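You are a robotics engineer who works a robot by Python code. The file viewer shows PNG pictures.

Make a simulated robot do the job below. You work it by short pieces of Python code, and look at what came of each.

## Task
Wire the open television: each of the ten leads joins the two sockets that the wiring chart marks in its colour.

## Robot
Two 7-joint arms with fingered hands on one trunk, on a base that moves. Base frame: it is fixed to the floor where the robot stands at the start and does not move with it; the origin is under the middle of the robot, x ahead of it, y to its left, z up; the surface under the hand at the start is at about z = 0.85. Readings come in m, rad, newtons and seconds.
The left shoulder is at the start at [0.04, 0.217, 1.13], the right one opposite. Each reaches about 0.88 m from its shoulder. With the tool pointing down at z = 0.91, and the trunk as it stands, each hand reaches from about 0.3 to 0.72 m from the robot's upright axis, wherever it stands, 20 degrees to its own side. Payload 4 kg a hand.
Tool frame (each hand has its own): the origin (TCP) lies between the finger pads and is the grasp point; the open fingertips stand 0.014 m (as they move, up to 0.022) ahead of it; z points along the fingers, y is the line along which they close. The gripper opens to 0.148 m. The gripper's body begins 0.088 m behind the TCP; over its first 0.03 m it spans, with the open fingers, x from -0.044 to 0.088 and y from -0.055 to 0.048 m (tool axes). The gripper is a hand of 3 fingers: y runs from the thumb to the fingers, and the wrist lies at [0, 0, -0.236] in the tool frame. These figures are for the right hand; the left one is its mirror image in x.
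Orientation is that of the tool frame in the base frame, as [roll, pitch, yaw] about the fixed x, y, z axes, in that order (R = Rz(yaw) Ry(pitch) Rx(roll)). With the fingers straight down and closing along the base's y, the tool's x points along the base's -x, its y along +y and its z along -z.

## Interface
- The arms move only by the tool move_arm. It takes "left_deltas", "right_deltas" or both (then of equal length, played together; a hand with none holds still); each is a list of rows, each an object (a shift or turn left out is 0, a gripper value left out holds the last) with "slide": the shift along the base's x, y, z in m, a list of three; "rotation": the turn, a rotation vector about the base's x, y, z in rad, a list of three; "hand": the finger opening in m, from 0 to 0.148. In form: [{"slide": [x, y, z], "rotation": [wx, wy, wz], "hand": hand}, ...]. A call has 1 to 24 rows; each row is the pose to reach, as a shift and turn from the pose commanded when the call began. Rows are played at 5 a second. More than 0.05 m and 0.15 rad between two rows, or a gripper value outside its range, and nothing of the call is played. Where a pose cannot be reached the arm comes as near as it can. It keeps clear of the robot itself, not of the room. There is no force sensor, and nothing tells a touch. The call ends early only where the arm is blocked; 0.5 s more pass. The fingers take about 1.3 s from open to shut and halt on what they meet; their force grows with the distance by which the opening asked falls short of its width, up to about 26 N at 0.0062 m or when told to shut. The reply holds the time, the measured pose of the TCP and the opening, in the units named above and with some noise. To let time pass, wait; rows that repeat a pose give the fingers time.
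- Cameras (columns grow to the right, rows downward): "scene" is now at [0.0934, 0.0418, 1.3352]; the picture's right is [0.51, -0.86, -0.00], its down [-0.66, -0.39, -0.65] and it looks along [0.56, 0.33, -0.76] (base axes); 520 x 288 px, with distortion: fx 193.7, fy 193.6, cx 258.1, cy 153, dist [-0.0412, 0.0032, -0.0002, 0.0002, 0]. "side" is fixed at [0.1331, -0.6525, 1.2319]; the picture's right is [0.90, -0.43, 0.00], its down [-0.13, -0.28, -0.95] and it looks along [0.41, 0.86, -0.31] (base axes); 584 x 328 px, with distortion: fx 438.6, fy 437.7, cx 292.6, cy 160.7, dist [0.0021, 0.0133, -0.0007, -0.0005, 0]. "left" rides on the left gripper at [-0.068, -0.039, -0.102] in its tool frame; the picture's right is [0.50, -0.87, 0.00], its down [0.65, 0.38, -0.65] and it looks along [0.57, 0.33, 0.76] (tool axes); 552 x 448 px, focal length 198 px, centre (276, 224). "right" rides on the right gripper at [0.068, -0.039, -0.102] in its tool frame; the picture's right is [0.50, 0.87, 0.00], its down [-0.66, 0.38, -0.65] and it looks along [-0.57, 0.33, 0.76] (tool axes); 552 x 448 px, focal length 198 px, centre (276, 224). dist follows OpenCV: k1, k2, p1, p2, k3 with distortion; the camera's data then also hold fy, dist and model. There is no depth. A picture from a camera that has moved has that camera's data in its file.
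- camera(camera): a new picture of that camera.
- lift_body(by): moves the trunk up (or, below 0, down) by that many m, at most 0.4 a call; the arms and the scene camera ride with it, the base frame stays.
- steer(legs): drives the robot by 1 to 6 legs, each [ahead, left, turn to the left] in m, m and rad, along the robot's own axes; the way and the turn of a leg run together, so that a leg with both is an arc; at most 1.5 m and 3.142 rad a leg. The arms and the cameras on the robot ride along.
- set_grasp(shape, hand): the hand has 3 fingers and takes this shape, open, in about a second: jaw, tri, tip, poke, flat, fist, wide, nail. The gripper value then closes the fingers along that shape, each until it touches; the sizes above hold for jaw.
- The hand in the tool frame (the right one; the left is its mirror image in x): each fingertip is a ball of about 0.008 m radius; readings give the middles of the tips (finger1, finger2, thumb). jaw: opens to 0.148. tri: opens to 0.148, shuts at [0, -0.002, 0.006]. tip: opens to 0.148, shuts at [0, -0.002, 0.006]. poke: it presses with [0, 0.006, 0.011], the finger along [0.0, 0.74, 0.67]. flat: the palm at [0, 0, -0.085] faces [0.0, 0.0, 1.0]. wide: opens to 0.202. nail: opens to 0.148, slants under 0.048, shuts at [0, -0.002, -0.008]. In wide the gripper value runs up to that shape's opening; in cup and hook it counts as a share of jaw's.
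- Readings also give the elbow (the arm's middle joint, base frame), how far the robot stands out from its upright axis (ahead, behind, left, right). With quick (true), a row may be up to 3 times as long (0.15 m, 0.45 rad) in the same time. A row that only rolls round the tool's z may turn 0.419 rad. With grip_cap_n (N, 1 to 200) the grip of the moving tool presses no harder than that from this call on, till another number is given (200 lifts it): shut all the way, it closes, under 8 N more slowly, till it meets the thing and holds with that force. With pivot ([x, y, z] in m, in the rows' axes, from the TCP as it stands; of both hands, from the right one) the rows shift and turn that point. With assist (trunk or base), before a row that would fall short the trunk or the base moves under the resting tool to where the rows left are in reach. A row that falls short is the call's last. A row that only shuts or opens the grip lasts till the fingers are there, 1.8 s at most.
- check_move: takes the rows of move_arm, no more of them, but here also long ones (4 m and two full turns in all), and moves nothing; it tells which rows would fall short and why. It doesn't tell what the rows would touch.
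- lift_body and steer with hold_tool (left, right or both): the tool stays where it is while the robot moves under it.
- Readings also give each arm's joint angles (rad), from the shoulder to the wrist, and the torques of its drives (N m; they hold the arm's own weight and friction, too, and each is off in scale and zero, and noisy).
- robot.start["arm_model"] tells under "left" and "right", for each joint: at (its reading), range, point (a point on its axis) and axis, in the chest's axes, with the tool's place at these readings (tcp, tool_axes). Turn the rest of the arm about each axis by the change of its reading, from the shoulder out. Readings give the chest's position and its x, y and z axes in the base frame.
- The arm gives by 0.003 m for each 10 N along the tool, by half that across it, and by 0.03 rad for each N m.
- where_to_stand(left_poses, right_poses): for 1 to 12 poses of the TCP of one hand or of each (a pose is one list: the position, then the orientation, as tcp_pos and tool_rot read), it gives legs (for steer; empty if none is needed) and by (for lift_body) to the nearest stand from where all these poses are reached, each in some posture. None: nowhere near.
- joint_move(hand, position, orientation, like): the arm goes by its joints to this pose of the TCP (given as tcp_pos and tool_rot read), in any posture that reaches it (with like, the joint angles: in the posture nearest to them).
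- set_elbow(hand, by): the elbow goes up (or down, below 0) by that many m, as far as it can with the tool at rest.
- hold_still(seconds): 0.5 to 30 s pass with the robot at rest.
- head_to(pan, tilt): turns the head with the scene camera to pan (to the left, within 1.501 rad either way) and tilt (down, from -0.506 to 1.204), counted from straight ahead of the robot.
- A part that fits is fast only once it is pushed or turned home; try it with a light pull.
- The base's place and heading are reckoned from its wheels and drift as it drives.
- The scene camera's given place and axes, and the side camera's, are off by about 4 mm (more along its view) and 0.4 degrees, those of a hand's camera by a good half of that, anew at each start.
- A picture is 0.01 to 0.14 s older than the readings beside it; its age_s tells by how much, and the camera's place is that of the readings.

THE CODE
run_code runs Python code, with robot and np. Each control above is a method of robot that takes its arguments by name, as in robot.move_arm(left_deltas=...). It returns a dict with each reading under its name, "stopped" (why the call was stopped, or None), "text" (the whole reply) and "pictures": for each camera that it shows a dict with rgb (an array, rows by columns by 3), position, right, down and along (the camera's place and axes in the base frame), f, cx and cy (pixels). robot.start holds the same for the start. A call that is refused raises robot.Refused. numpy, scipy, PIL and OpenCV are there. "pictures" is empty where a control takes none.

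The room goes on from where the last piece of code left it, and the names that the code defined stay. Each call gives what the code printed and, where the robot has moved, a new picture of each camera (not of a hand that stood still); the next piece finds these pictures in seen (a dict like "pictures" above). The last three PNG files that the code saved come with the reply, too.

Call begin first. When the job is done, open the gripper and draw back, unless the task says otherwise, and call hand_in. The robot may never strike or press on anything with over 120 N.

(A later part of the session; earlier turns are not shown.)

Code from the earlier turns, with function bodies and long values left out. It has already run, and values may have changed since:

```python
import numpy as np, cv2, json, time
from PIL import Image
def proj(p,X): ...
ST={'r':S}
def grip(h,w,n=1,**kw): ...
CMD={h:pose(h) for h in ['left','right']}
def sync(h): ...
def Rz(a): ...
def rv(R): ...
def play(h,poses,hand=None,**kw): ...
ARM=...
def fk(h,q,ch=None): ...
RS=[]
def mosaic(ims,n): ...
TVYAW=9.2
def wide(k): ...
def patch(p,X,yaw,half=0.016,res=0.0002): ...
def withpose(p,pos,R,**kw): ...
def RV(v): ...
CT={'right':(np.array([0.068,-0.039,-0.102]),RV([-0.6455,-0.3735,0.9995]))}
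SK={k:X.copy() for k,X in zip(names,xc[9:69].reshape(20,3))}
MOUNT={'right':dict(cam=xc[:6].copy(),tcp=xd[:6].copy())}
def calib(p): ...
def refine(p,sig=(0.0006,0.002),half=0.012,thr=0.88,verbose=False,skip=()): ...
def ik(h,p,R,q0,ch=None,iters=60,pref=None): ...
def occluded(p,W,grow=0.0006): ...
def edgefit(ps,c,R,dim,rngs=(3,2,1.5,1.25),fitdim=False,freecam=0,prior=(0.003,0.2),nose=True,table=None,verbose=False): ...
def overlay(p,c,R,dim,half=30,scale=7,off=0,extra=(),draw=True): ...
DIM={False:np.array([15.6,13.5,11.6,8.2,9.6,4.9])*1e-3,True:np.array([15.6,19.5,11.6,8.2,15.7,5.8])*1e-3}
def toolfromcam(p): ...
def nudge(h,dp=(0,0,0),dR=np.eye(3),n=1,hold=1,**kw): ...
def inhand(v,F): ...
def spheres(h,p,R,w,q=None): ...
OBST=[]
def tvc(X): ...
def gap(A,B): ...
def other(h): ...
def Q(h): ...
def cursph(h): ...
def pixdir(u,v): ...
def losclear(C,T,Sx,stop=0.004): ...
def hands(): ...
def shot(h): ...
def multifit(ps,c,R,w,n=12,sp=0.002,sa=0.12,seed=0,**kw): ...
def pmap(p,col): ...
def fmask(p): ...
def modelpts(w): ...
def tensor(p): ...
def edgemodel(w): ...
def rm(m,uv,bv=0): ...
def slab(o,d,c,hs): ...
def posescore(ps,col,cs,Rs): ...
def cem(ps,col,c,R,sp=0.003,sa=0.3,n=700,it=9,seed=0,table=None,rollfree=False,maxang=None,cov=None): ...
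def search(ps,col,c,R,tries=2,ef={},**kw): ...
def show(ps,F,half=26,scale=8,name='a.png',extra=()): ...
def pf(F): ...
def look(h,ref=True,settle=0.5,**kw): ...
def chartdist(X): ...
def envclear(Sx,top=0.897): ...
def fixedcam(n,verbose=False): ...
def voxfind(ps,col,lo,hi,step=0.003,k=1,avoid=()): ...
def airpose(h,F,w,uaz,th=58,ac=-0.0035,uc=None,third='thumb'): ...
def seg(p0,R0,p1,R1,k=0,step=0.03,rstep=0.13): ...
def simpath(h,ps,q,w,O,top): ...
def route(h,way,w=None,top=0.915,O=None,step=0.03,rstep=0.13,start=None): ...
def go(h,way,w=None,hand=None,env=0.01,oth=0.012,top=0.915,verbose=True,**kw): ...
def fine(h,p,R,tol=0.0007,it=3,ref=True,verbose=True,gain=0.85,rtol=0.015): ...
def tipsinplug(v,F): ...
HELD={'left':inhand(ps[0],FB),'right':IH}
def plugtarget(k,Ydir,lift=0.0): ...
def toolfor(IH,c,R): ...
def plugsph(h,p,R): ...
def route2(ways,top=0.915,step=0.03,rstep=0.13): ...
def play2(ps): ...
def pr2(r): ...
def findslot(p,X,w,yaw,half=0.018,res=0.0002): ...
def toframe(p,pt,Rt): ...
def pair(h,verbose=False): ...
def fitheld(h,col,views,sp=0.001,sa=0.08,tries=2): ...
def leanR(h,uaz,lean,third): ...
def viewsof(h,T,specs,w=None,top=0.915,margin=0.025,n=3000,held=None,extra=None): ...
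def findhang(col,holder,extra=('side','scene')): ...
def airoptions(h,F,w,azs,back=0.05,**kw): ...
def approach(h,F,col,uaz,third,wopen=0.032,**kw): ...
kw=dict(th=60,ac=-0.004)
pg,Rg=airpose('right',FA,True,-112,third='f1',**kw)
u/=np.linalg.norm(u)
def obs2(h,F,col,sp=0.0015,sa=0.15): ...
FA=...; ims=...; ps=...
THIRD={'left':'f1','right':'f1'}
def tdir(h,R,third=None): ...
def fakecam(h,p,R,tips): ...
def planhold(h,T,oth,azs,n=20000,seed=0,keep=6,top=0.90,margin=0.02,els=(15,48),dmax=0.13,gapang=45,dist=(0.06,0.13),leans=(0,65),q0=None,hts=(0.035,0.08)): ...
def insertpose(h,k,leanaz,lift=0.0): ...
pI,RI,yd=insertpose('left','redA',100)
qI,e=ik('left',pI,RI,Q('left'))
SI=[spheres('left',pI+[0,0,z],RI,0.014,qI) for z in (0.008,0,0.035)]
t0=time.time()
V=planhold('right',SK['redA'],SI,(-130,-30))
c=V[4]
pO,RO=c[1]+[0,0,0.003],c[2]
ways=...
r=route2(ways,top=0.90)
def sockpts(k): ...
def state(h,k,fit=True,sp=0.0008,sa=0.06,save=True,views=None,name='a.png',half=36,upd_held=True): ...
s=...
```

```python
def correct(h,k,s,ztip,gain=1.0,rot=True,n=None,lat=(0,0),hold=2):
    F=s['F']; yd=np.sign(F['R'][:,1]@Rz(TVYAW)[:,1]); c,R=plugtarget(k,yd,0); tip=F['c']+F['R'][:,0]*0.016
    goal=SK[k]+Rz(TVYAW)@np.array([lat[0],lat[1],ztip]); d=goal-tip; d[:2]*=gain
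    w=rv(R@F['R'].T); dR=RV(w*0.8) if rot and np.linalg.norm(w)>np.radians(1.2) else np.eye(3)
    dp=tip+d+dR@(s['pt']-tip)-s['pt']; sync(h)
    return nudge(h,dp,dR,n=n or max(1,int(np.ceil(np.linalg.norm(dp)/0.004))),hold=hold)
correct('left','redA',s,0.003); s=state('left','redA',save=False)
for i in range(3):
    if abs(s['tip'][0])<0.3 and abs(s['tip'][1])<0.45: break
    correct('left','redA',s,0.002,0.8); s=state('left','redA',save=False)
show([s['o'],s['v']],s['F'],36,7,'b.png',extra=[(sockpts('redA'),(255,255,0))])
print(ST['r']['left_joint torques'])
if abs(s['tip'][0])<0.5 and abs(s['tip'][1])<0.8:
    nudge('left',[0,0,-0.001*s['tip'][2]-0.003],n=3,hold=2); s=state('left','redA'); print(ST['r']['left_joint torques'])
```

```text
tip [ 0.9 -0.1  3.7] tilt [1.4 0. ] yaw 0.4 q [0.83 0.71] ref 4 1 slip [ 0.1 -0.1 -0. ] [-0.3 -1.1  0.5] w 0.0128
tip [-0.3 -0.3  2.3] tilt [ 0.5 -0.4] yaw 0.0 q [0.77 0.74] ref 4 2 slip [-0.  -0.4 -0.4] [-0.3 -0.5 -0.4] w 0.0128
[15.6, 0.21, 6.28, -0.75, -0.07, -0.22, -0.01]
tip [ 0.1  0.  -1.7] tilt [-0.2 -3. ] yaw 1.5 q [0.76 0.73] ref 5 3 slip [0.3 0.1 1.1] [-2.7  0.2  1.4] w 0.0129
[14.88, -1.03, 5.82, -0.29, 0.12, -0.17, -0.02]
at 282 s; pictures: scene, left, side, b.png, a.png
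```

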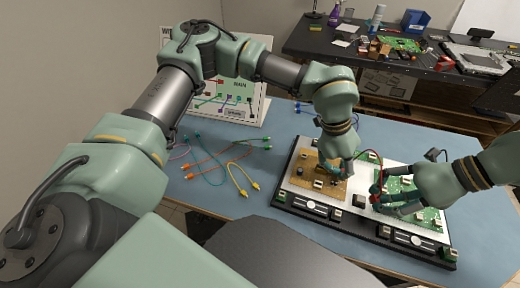

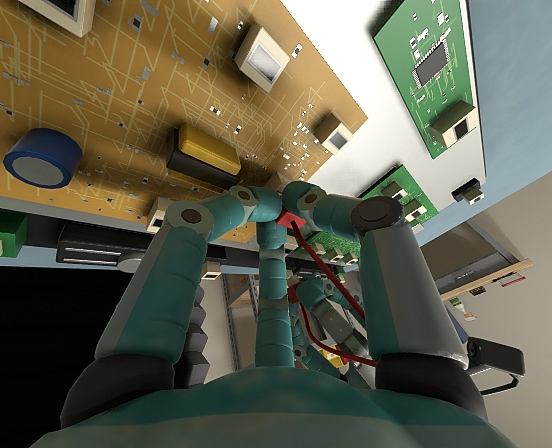

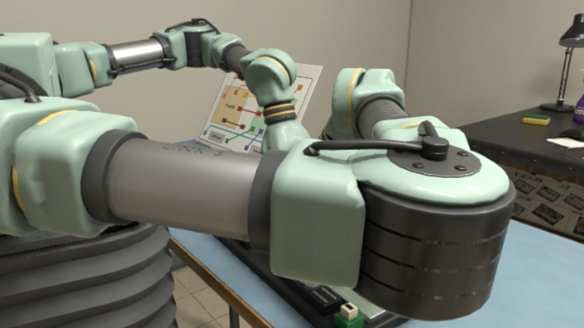

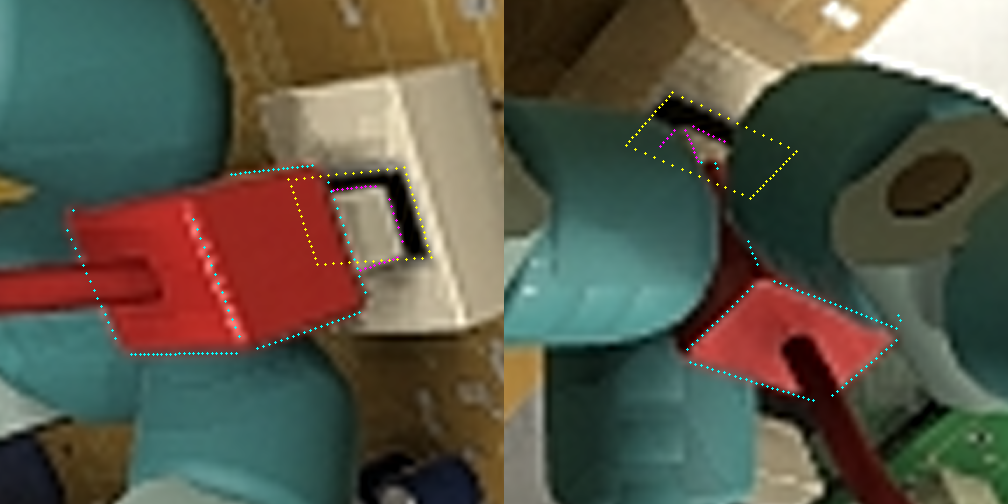

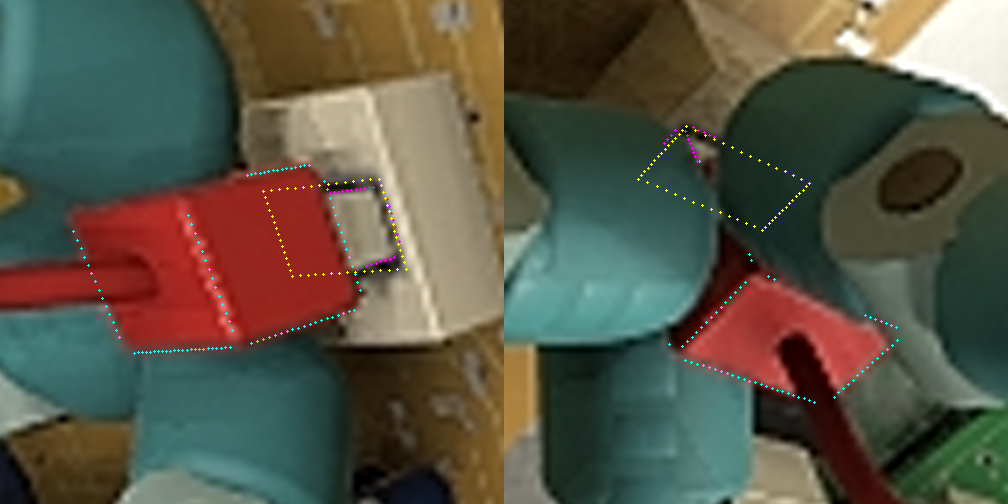

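```python
_occ0=globals().get('_occ0',occluded)
def occluded(p,W,grow=0.0006):
    o=_occ0(p,W,grow)
    if 'clipz' in p: o=o|(W[:,2]<p['clipz'])
    return o
def state(h,k,sp=0.0008,sa=0.06,save=True,name='a.png',half=36,upd_held=True,cemit=True):
    col=k[:-1]; v,o,pt,Rt=pair(h); c,R=pt+Rt@HELD[h][0],Rt@HELD[h][1]; v['clipz']=o['clipz']=0.8966
    low=(c+R[:,0]*0.016)[2]<0.8965
    if low or not cemit:
        F=edgefit([o,v],c,R,DIM[wide(k)],rngs=(3,2,1.5,1.25),freecam=0.0003)
        if F['q'].mean()<0.6: F=multifit([o,v],c+[0,0,0.001],R,wide(k),n=8,sp=0.001,sa=0.06,freecam=0.0003)
    else: F=search([o,v],col,c,R,sp=sp,sa=sa,tries=1,ef=dict(freecam=0.0003))
    IH=inhand(v,F); dm=(F['c']-c)*1000; da=np.degrees(rv(F['R']@R.T))
    tip=Rz(TVYAW).T@(F['c']+F['R'][:,0]*0.016-SK[k])*1000; a=Rz(TVYAW).T@F['R']; yaw=np.degrees(np.arctan(-a[0,1]/a[1,1]))
    print('tip',np.round(tip,1),'tilt',np.round(np.degrees(a[:2,0]),1),'yaw %.1f'%yaw,'q',np.round(F['q'],2),'ref',o['nref'],v['nref'],'slip',np.round(dm,1),np.round(da,1),'w',ST['r'][h+'_width'],'tz %.1f'%((pt[2]-0.896)*1000),'Fz %.1f'%force(h)[2])
    if upd_held: HELD[h]=IH
    if save: show([o,v],F,half,7,name,extra=[(sockpts(k),(255,255,0))])
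    return dict(F=F,v=v,o=o,pt=pt,Rt=Rt,tip=tip,tilt=np.degrees(a[:2,0]),yaw=yaw,slip=dm)
TQ0={}
def tare(h): TQ0[h]=np.array(ST['r'][h+'_joint torques'])
def force(h):
    if h not in TQ0: return np.zeros(3)
    p,R,pts,axs=fk(h,Q(h)); J=np.cross(axs,p-pts); wgt=np.array([1,1,1,1,2,2,1.])
    return -np.linalg.lstsq(J*wgt[:,None],(np.array(ST['r'][h+'_joint torques'])-TQ0[h])*wgt,rcond=None)[0]
TQ0['left']=np.array([15.6,0.21,6.28,-0.75,-0.07,-0.22,-0.01])
s=state('left','redA',save=False)
for i in range(2):
    nudge('left',[0,0,-0.003],n=2,hold=2); s=state('left','redA'); print(force('left'))
```

```text
tip [ 0.4  0.  -1.7] tilt [ 0.3 -2.7] yaw 1.2 q [0.71 0.79] ref 4 3 slip [0.2 0.1 0. ] [ 0.4 -0.4 -0.3] w 0.0129 tz 17.1 Fz 1.9
tip [ 0.4 -0.3 -2.2] tilt [ 0.3 -4.9] yaw 0.2 q [0.82 0.76] ref 4 3 slip [-0.   0.2  0.9] [-2.1 -0.3 -1.1] w 0.0131 tz 15.6 Fz 6.5
[0.6026 1.824  6.5412]
tip [ 0.4 -0.8 -2.2] tilt [ 0.7 -7.7] yaw 1.0 q [0.8  0.74] ref 4 4 slip [ 0.1 -0.5  0.5] [-2.9 -0.7  0.8] w 0.0126 tz 15.0 Fz 11.5
[-0.6996  3.406  11.4607]
at 285 s; pictures: scene, side, a.png
```

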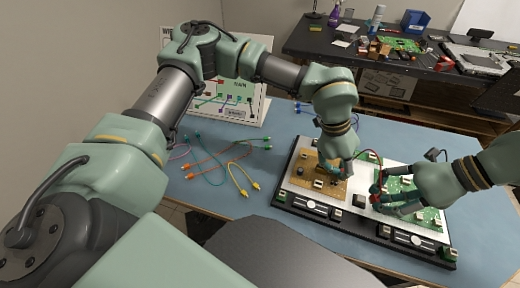

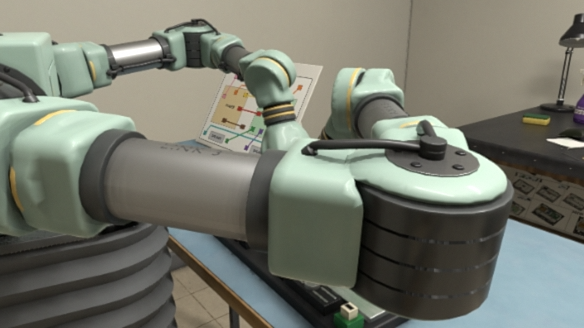

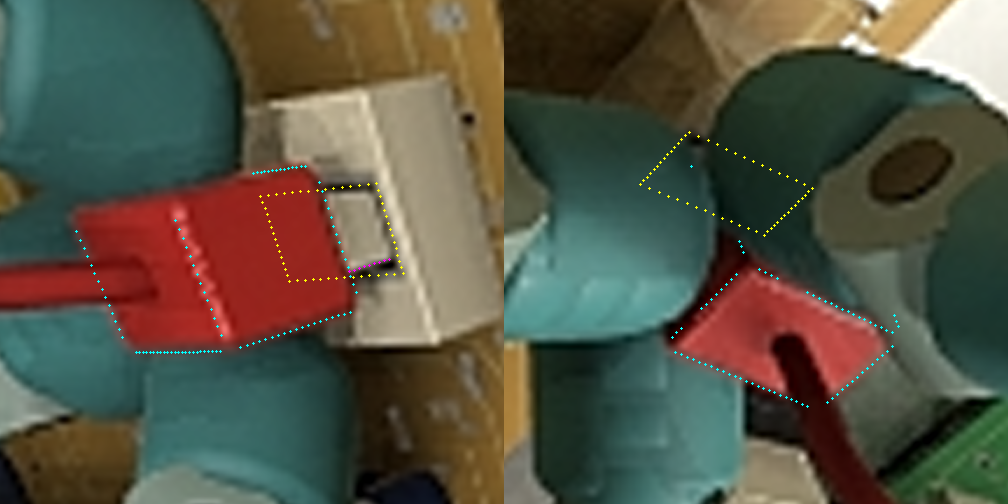

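```python
nudge('left',[0,0,0.009],n=3,hold=2); tare('left'); s=state('left','redA',save=False)
for i in range(3):
    correct('left','redA',s,0.0015,0.8,lat=(0,0.0007)); s=state('left','redA',save=False)
    if abs(s['tip'][0])<0.3 and abs(s['tip'][1]-0.7)<0.35 and abs(s['tilt']).max()<1.5: break
tare('left'); print(tipsinplug(s['v'],s['F'])); show([s['o'],s['v']],s['F'],26,10,'b.png',extra=[(sockpts('redA'),(255,255,0))])
for i in range(3):
    nudge('left',[0,0,-0.002],n=2,hold=2); s=state('left','redA',half=26); print(force('left'))
```

```text
tip [ 0.  -1.2  0. ] tilt [-0.6 -2.3] yaw -1.0 q [0.79 0.81] ref 4 3 slip [-0.1 -0.  -1.4] [ 5.3  1.8 -2. ] w 0.0124 tz 18.8 Fz 0.5
tip [-0.1  0.5  1.5] tilt [-0.2 -0.6] yaw -1.2 q [0.82 0.76] ref 4 1 slip [0.1 0.2 0.2] [ 0.  -0.2 -0.7] w 0.0124 tz 20.3 Fz -0.3
[[1.0, -14.7, 2.4], [0.4, -6.4, 11.3], [-0.2, -4.6, -10.8]]
tip [ 0.2  0.3 -0.4] tilt [ 0.6 -1.4] yaw 0.8 q [0.8  0.73] ref 4 3 slip [-0.1 -0.3  0.1] [-0.8 -0.7  2.1] w 0.0126 tz 18.3 Fz 1.0
[0.4296 0.0217 0.9504]
tip [ 0.3 -0.4 -1.6] tilt [ 0.8 -4.2] yaw 1.3 q [0.74 0.72] ref 4 4 slip [0.1 0.  0.6] [-2.7 -0.7  0.4] w 0.0121 tz 16.4 Fz 2.9
[ 0.6232 -0.2312  2.9256]
tip [ 0.2 -0.4 -2. ] tilt [ 1.2 -5.2] yaw 1.0 q [0.77 0.83] ref 4 2 slip [ 0.  -0.5  0.1] [-0.8 -0.5 -0.3] w 0.0122 tz 15.9 Fz 3.5
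[ 1.659  -1.152   3.5273]
at 293 s; pictures: scene, side, b.png, a.png
```

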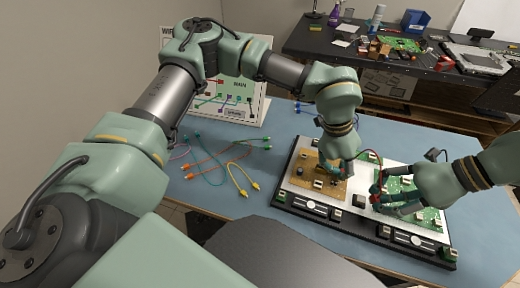

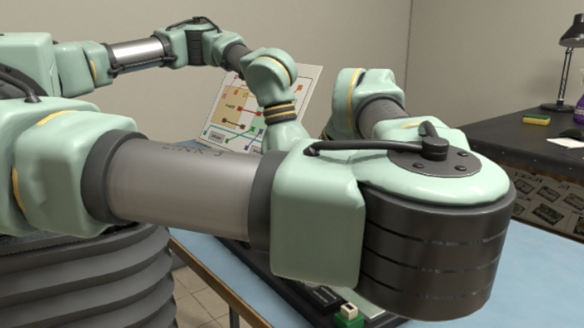

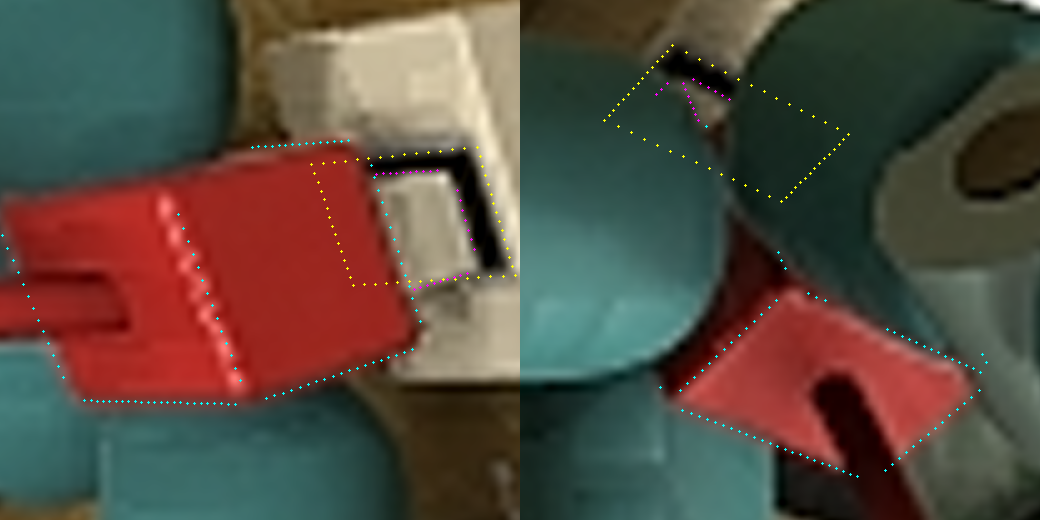

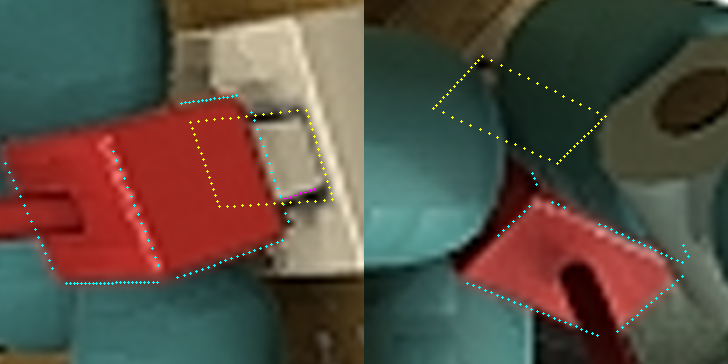

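```python
def rock(h,s,wdeg,dp=(0,0,0),n=3):
    F=s['F']; tip=F['c']+F['R'][:,0]*0.016; dR=RV(Rz(TVYAW)@np.radians(wdeg)); d=tip+dR@(s['pt']-tip)-s['pt']+Rz(TVYAW)@np.array(dp)
    p0,R0=CMD[h]; ps=[(p0+d*u,RV(rv(dR)*u)@R0) for u in np.arange(1,n+1)/n]; return play(h,ps+[ps[-1]]*2)
for i in range(3):
    rock('left',s,[3,0,0],(0,0,-0.0005)); s=state('left','redA',half=26); print(force('left'))
    if s['tip'][2]<-4: break
```

```text
tip [ 0.3 -0.9 -1.9] tilt [ 1.4 -6. ] yaw 0.8 q [0.93 0.71] ref 4 4 slip [-0.3  0.4  0.4] [-3.7 -0.8 -0.1] w 0.0127 tz 16.2 Fz 4.3
[0.4912 0.7243 4.3451]
tip [ 0.3 -0.1 -2.1] tilt [ 0.1 -1.3] yaw -0.7 q [0.78 0.77] ref 4 3 slip [-0.1  0.4  0.2] [ 1.5  1.6 -1.5] w 0.0127 tz 16.5 Fz 6.2
[0.4126 1.9134 6.2319]
tip [ 0.2  0.6 -2.1] tilt [0.6 3.3] yaw -0.2 q [0.8  0.83] ref 5 4 slip [-0.5  0.2 -0.1] [ 1.6 -0.3  0.4] w 0.0128 tz 17.1 Fz 6.1
[0.5296 3.3734 6.0586]
at 298 s; pictures: scene, left, side, a.png
```

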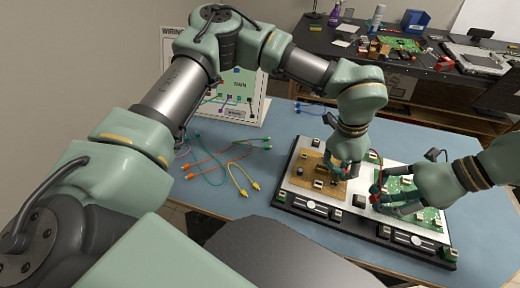

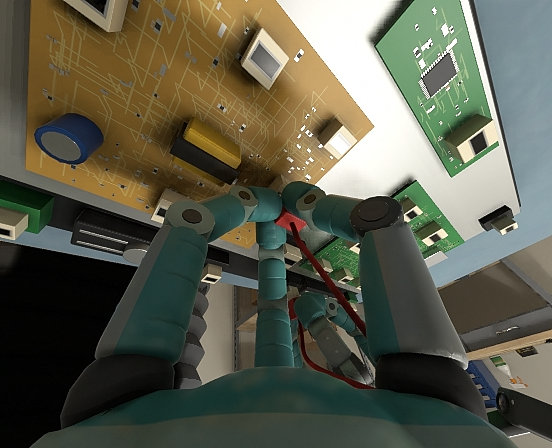

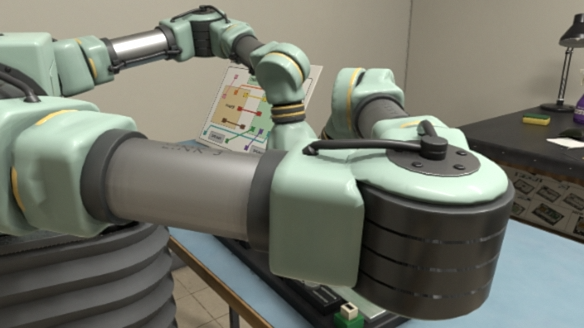

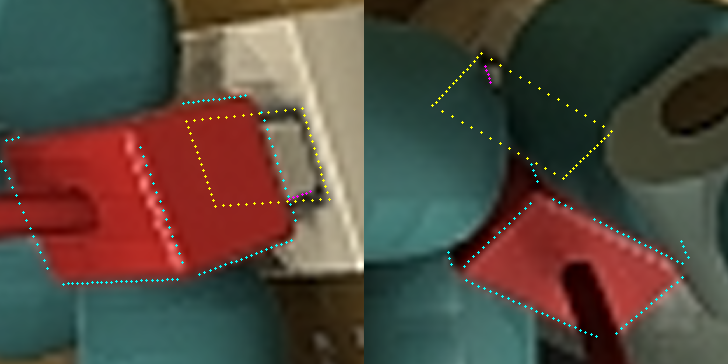

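```python
grip('left',0.0,grip_cap_n=22)
for i in range(5):
    rock('left',s,[np.clip(-s['tilt'][1]*0.6+0.5,-2,3),0,0],(0,0,-0.003)); s=state('left','redA',half=26); print(force('left'),tipsinplug(s['v'],s['F']))
    if s['tip'][2]<-4 or force('left')[2]>24 or s['F']['q'].mean()<0.55: break
```

```text
tip [ 0.3  0.6 -3.7] tilt [1.1 0.7] yaw -1.0 q [0.75 0.69] ref 5 3 slip [-0.2  0.2  0.6] [-1.2 -0.7 -0.9] w 0.0133 tz 14.6 Fz 7.8
[-0.3444  3.2453  7.7689] [[-0.6, -13.9, 1.6], [1.0, -6.2, 10.4], [0.9, -5.7, -8.9]]
tip [ 0.4  0.4 -6.3] tilt [1.4 0.2] yaw -0.5 q [0.76 0.76] ref 4 3 slip [ 0.3 -0.5 -0.3] [-0.5 -0.3  0.4] w 0.0133 tz 12.3 Fz 7.9
[0.7504 2.8463 7.9166] [[-1.0, -14.4, 1.7], [0.6, -6.8, 10.6], [0.6, -6.2, -8.7]]
at 302 s; pictures: scene, left, side, a.png
```

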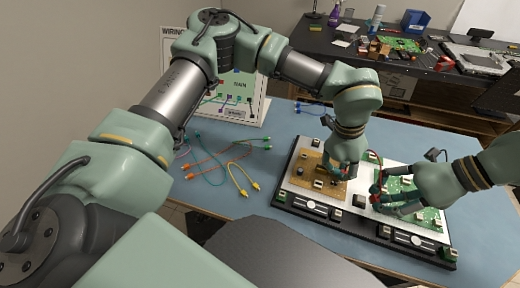

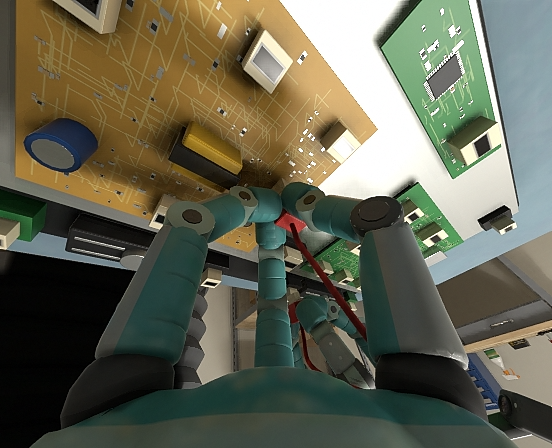

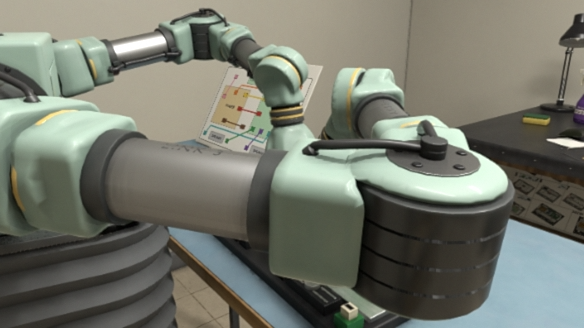

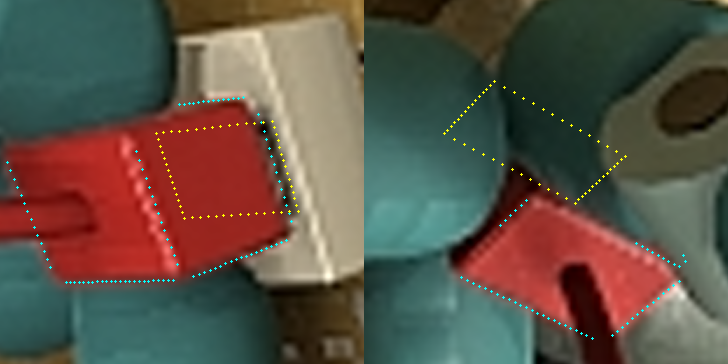

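```python
for i in range(3):
    rock('left',s,[np.clip(-s['tilt'][1]*0.6+0.3,-2,3),0,0],(0,0,-0.0025)); s=state('left','redA',half=26); print(force('left'),tipsinplug(s['v'],s['F']))
    if force('left')[2]>14 or s['F']['q'].mean()<0.55: break
```

```text
tip [ 0.1 -0.2 -6.6] tilt [ 1.1 -0.4] yaw 0.7 q [0.74 0.77] ref 5 3 slip [-0.2 -0.4 -0. ] [-0.5  0.2  1.3] w 0.0133 tz 12.0 Fz 13.1
[-0.7896  2.2657 13.0545] [[-1.2, -14.8, 1.1], [0.5, -7.4, 10.2], [0.5, -6.4, -9.1]]
tip [ 0.2 -0.1 -7.1] tilt [1.1 0.4] yaw 0.0 q [0.82 0.66] ref 5 3 slip [0.1 0.3 0.2] [ 0.2 -0.  -0.8] w 0.0135 tz 11.5 Fz 16.9
[-0.9903  3.3319 16.9497] [[-1.0, -14.5, 1.5], [0.7, -7.0, 10.5], [1.3, -5.2, -11.1]]
at 305 s; pictures: scene, side, a.png
```

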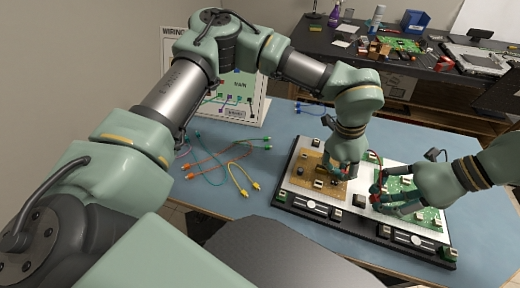

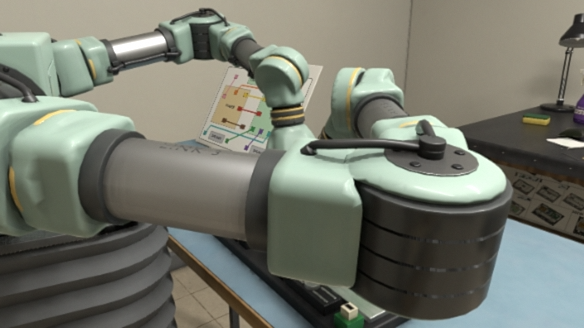

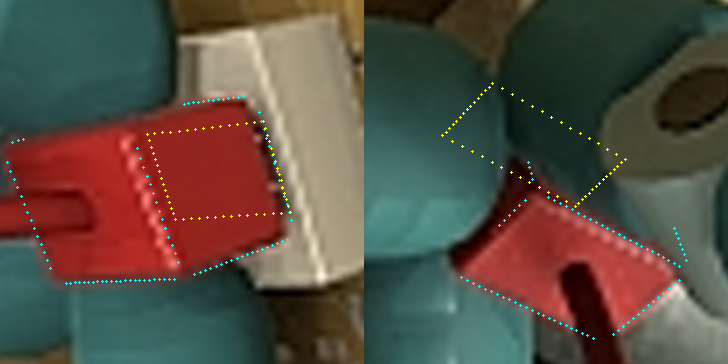

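```python
nudge('left',[0,0,0.008],n=3,hold=1); print(force('left')); grip('left',0.026); 
v,o,pt,Rt=pair('left'); v['clipz']=o['clipz']=0.8966
F=edgefit([o,v],s['F']['c'],s['F']['R'],DIM[True],freecam=0.0003); pf(F); print('tip',Rz(TVYAW).T@(F['c']+F['R'][:,0]*0.016-SK['redA'])*1000)
show([o,v],F,30,8,'b.png',extra=[(sockpts('redA'),(255,255,0))])
pg,Rg=airpose('left',F,True,100,th=70,ac=-0.0045,uc=0.001,third='f1'); print((pg-pt)*1000,np.degrees(rv(Rg@Rt.T)))
```

```text
[1.5612 2.4609 2.0471]
c [ 0.4689 -0.0058  0.9049] a [-0.006  0.029 -1.   ] Y [ 0.151 -0.988 -0.03 ] q [0.76 0.74] sd [0.2 0.3 0.3 0.6 0.4 0.3] s None
tip [-0.265   0.0029 -7.0707]
face 1 uaz 99 uc 1.0
[3.2638 3.4249 2.03  ] [-8.094  -1.6246 -9.9197]
at 308 s; pictures: scene, left, side, b.png
```

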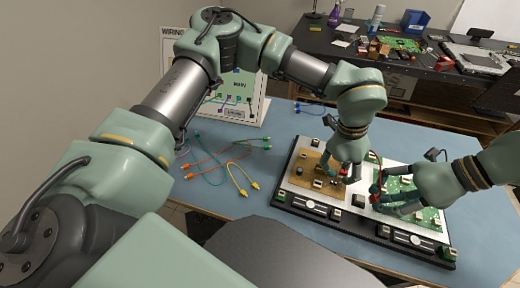

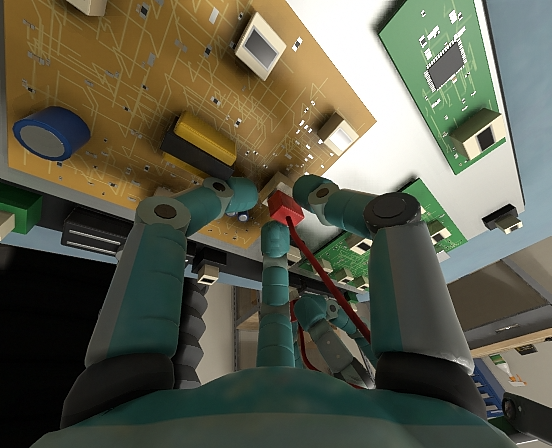

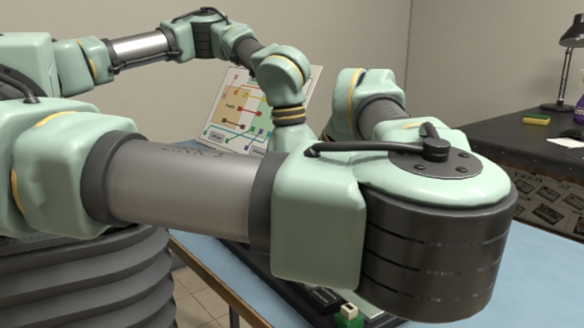

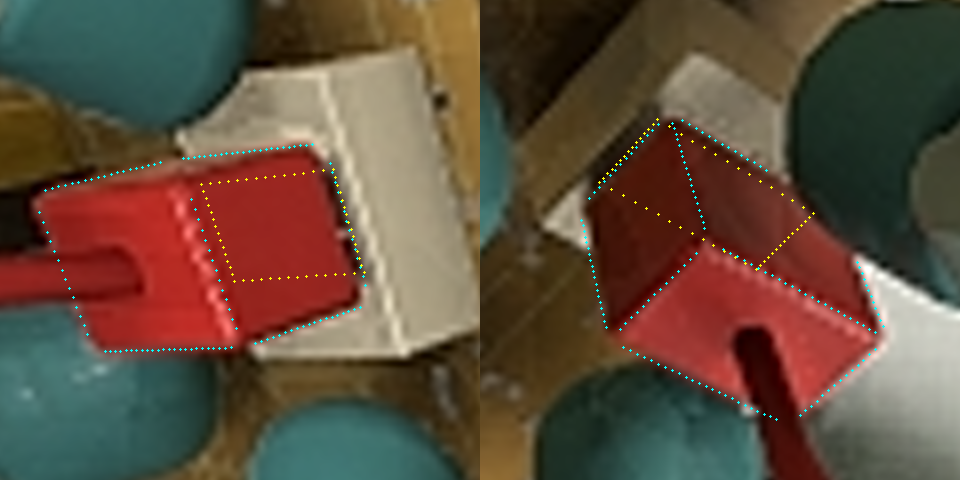

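```python
pg=pg+[0,0,0.001]
fine('left',pg,Rg,it=3,tol=0.0006); grip('left',0.0,n=2,grip_cap_n=5); grip('left',0.0,grip_cap_n=20); v,o,pt,Rt=pair('left'); HELD['left']=inhand(v,F); tare('left')
s=state('left','redA',save=False); print(tipsinplug(s['v'],s['F']))
for i in range(5):
    rock('left',s,[0,0,0],(0,0,-0.003)); s=state('left','redA',half=26); print(force('left'),tipsinplug(s['v'],s['F']))
    if force('left')[2]>19 or s['F']['q'].mean()<0.55: break
```

```text
fine [[3.3, 3.4, 3.0], [-0.4, -1.0, -3.5], [-1.6, -0.2, -3.2], [-1.8, -0.6, -3.1]] [-0.1 -0.  -0.1]
tip [ 0.2 -0.5 -6.7] tilt [1. 2.] yaw 0.3 q [0.78 0.71] ref 5 8 slip [ 0.3 -0.5  0.4] [ 0.5 -1.   0.8] w 0.0094 tz 12.3 Fz 0.0
[[-0.7, -15.4, -1.1], [-0.2, -6.7, 11.0], [0.4, -8.1, -10.3]]
tip [ 0.3 -2.2 -5.4] tilt [1.3 2.5] yaw -0.2 q [0.78 0.  ] ref 5 5 slip [ 0.4 -1.5  1.6] [ 0.8  0.1 -0.6] w 0.0094 tz 11.9 Fz 4.6
[ 1.3942 -0.3656  4.5952] [[1.7, -15.7, -2.6], [1.6, -7.3, 11.4], [2.2, -9.7, -10.0]]
at 318 s; pictures: scene, left, side, a.png
```

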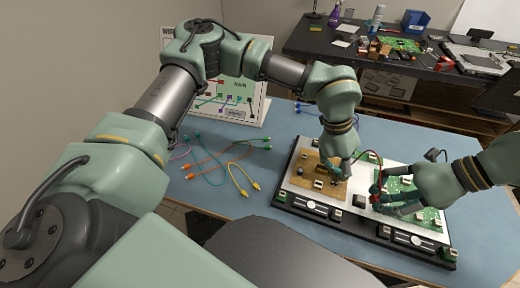

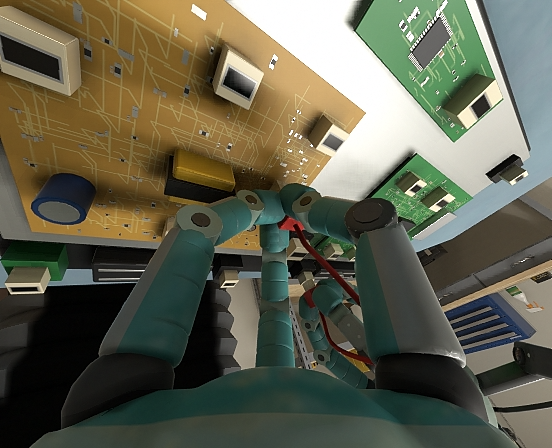

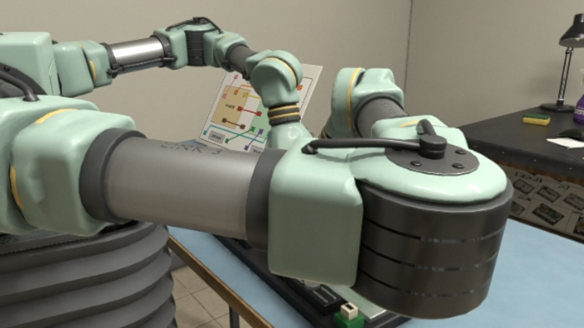

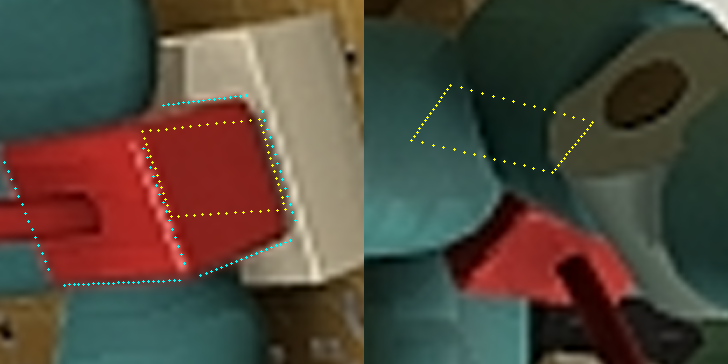

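```python
nudge('left',[0,0,0.009],n=3,hold=1); grip('left',0.02); nudge('left',[0,0,0.025],n=4,hold=1); tare('left')
v,o,pt,Rt=pair('left'); v['clipz']=o['clipz']=0.8966
F=edgefit([o,v],F['c'],F['R'],DIM[True],freecam=0.0003); pf(F); print('tip',Rz(TVYAW).T@(F['c']+F['R'][:,0]*0.016-SK['redA'])*1000)
show([o,v],F,30,8,'b.png',extra=[(sockpts('redA'),(255,255,0))])
for p in RS: p['hands']=[(p['tips'],p['tcp'],p['Rt'])]
RSc=[refine(calib(p)) for p in RS]
X0=np.array([0.455,0.045,0.895]); ims=[]
for z in (0.893,0.897,0.901,0.905):
    ims.append(np.mean([patch(RSc[i],np.array([0.44,0.06,z]),TVYAW,0.06,0.0003) for i in (1,3,7,8)],0).astype(np.uint8))
Image.fromarray(mosaic(ims,4)).save('a.png')
```

```text
c [ 0.4688 -0.0064  0.9055] a [ 0.019  0.117 -0.993] Y [ 0.149 -0.982 -0.114] q [0.88 0.75] sd [0.2 0.3 0.3 0.6 0.4 0.3] s None
tip [ 0.161   0.8094 -6.419 ]
at 322 s; pictures: scene, left, side, b.png, a.png
```

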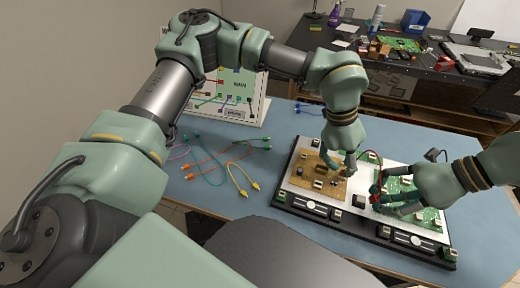

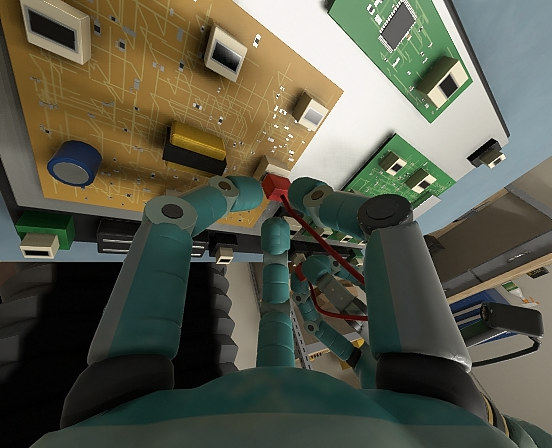

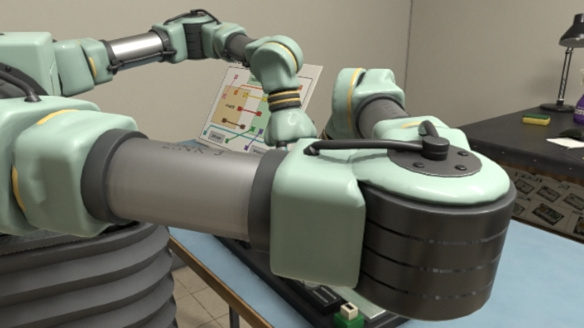

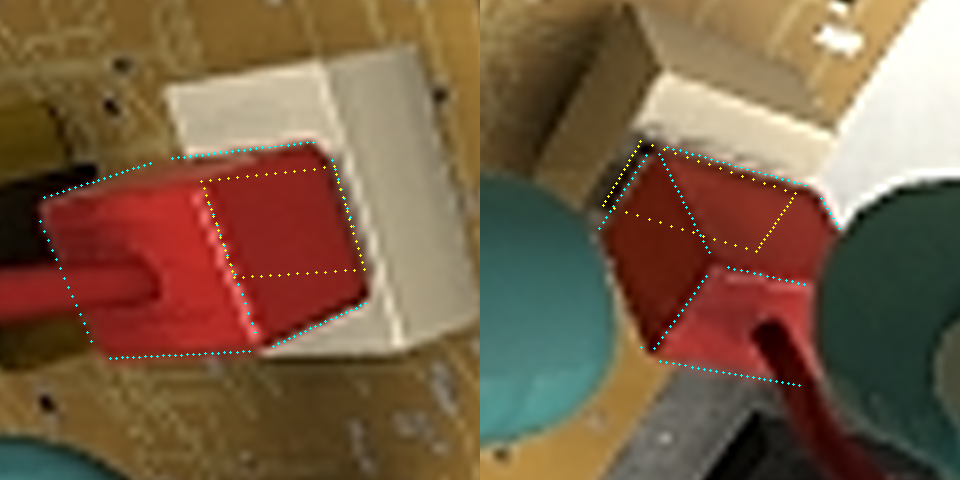

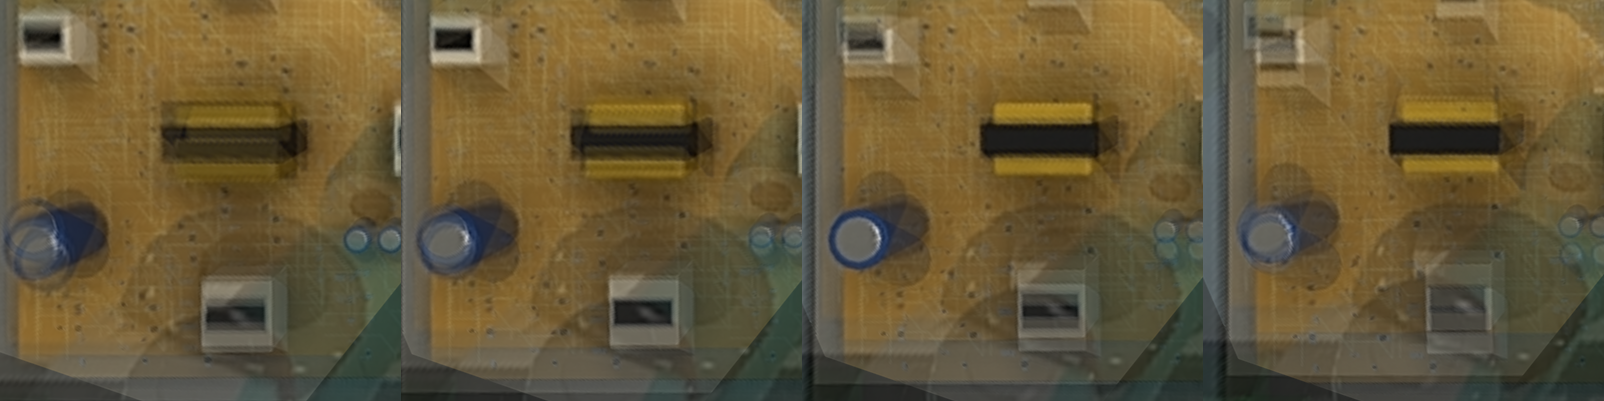

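```python
def tvw(x,y,z): return Rz(TVYAW)@np.array([x,y,z])+(SK['yellowA']-Rz(TVYAW)@np.array([0.5122,-0.0802,0.896]))
PARTS=[([0.451,-0.041,0.88],[0.4735,-0.004,0.9035]),([0.423,0.023,0.88],[0.441,0.0415,0.9015])]
PLUGGED=[]
def envclear(Sx,top=0.897,skip=()):
    T=tvc(Sx); o=tvc(SK['yellowA'])[0]-np.array([0.5122,-0.0802,0.896]); T=T-o
    def box(lo,hi): return np.linalg.norm(np.maximum(np.maximum(np.array(lo)-T,T-np.array(hi)),0),axis=1)-Sx[:,3]
    d=np.minimum(box([0.26,-0.55,0],[0.83,0.68,0.85]),box([0.325,-0.353,0],[0.595,0.077,top]))
    d=np.minimum(d,chartdist(Sx)-Sx[:,3])
    for lo,hi in PARTS: d=np.minimum(d,box(lo,hi))
    for k in PLUGGED:
        if k in skip or k in SKIP: continue
        c=tvc(SK[k])[0]-o; hy=0.010 if wide(k) else 0.007; d=np.minimum(d,box(c-[0.006,hy,0],c+[0.006,hy,0.017]))
    for s in OBST: d=np.minimum(d,np.linalg.norm(Sx[:,:3]-s[:3],axis=1)-Sx[:,3]-s[3])
    return d
SKIP=set()
def fine(h,p,R,tol=0.0007,it=3,ref=True,verbose=True,gain=0.85,rtol=0.015):
    log=[]; last=None
    for i in range(it+1):
        v=look(h,ref,settle=0); pt,Rt=toolfromcam(v); e=p-pt; er=rv(R@Rt.T); log.append(np.round(e*1000,1).tolist())
        if last is not None and np.linalg.norm(e)>0.002 and np.linalg.norm(e)>0.75*np.linalg.norm(last):
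            nudge(h,-last); print(log); raise RuntimeError('fine: blocked')
        if (np.linalg.norm(e)<tol and np.linalg.norm(er)<rtol) or i==it: break
        sync(h); last=e; nudge(h,e*(gain if np.linalg.norm(e)<0.003 else 1),RV(er) if np.linalg.norm(er)>0.008 else np.eye(3),n=max(1,int(np.linalg.norm(e)/0.006)),hold=2)
    if verbose: print('  fine',log,np.round(np.degrees(er),1))
    return v
def seated(k,ps,F=None,verbose=True):
    for p in ps: p['clipz']=0.8966
    c,R=plugtarget(k,1,0.0006) if F is None else (F['c'],F['R'])
    F=edgefit(ps,c,R,DIM[wide(k)],rngs=(3,2,1.5,1.25),freecam=0.0002); tip=Rz(TVYAW).T@(F['c']+F['R'][:,0]*0.016-SK[k])*1000; a=Rz(TVYAW).T@F['R']
    if verbose: print(k,'tip',np.round(tip,2),'tilt',np.round(np.degrees(a[:2,0]),1),'q',np.round(F['q'],2),'ref',[p['nref'] for p in ps])
    F['tip']=tip; return F
Rp=leanR('left',99,0,'f1'); top=F['c']-F['R'][:,0]*0.008
pp=top+[0,0,0.0065+0.005+0.004]
fine('left',pp,Rp,it=2); grip('left',0.006,grip_cap_n=26); v=fine('left',pp,Rp,it=1); print(v['tips']*1000); tare('left')
for i in range(6):
    nudge('left',[0,0,-0.003],n=2,hold=2); v,o,pt,Rt=pair('left'); F=seated('redA',[o],F); print('  F',force('left'),'tz',pt[2],np.hypot(*v['tips'][:,:2].T)*1000)
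    if force('left')[2]>16: break
show([o],F,40,8,'b.png',extra=[(sockpts('redA'),(255,255,0))])
```

```text
fine [[1.9, -12.1, -5.3], [0.4, -0.8, -1.0], [-0.4, -0.2, 0.4]] [-0.1  0.2 -0. ]
  fine [[-0.7, -0.0, 0.5], [-0.1, -0.2, 0.0]] [-0.1  0.2 -0. ]
[[-6.9  3.4  4.2]
 [ 7.   2.9  3.9]
 [-0.2 -8.6  4.3]]
redA tip [ 0.21 -1.78 -7.36] tilt [ 3.8 -5.2] q [0.84] ref [5]
  F [-0.691   0.3016  2.7931] tz 0.9276454895171106 [10.018   9.1837  8.6023]
redA tip [ 0.33 -1.28 -8.03] tilt [ 3.2 -1.9] q [1.] ref [5]
  F [-0.2971  1.315   5.5128] tz 0.9262374665370406 [9.3107 9.434  9.2005]
redA tip [ 0.46 -2.01 -6.37] tilt [ 2.  -0.1] q [1.] ref [5]
  F [-1.0983  2.4277  8.8406] tz 0.9251872847588669 [9.3107 8.7201 9.2005]
redA tip [ 0.35 -1.62 -7.01] tilt [ 0.9 -0.4] q [0.87] ref [5]
  F [-2.7836  2.4436 15.5743] tz 0.9244820082677091 [9.3107 8.6267 9.2005]
redA tip [-0.2  -1.87 -6.72] tilt [ 0.1 -0.3] q [0.93] ref [4]
  F [-3.216   3.4265 21.2656] tz 0.924266582131552 [9.3107 8.6267 9.2005]
at 335 s; pictures: scene, left, side, b.png
```

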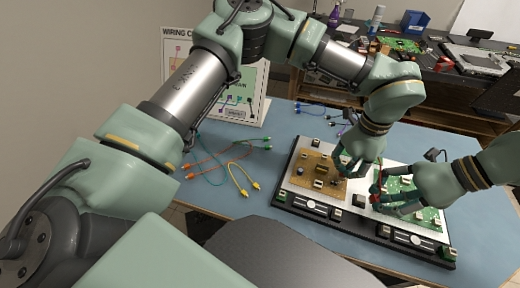

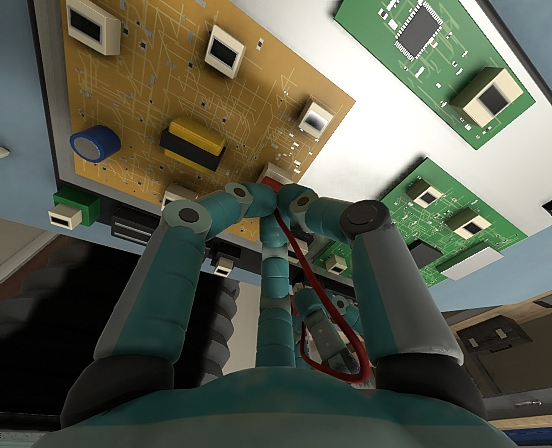

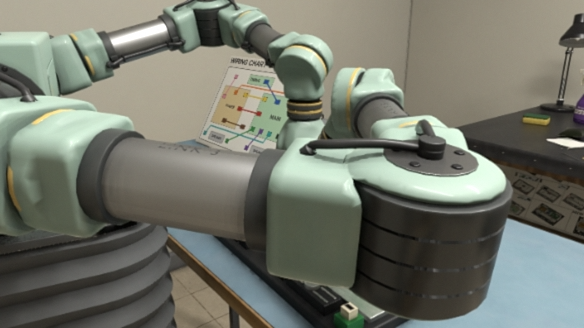

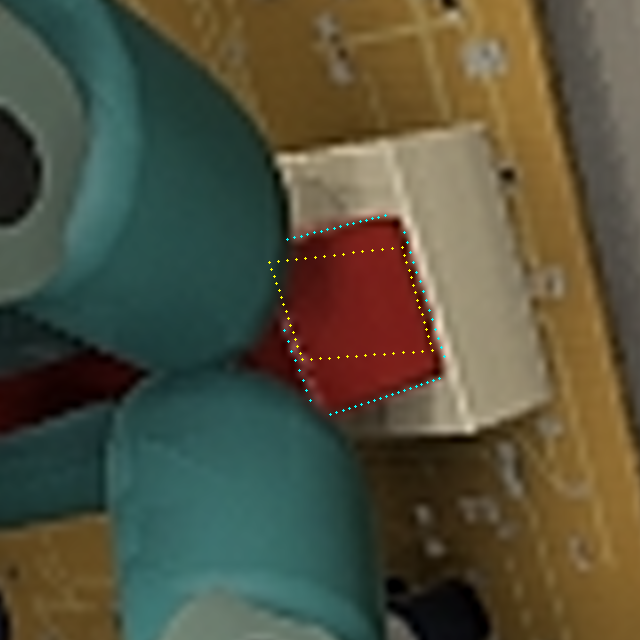

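```python
nudge('left',[0,0,0.014],n=4,hold=1); grip('left',0.03); nudge('left',[0,0.005,0.015],n=3,hold=1)
v,o,pt,Rt=pair('left'); F=seated('redA',[o,v]); show([o,v],F,30,8,'b.png',extra=[(sockpts('redA'),(255,255,0))])
```

```text
redA tip [ 0.36 -0.78 -8.32] tilt [ 0.9 -2.3] q [0.86 0.66] ref [5, 7]
at 339 s; pictures: scene, left, side, b.png
```

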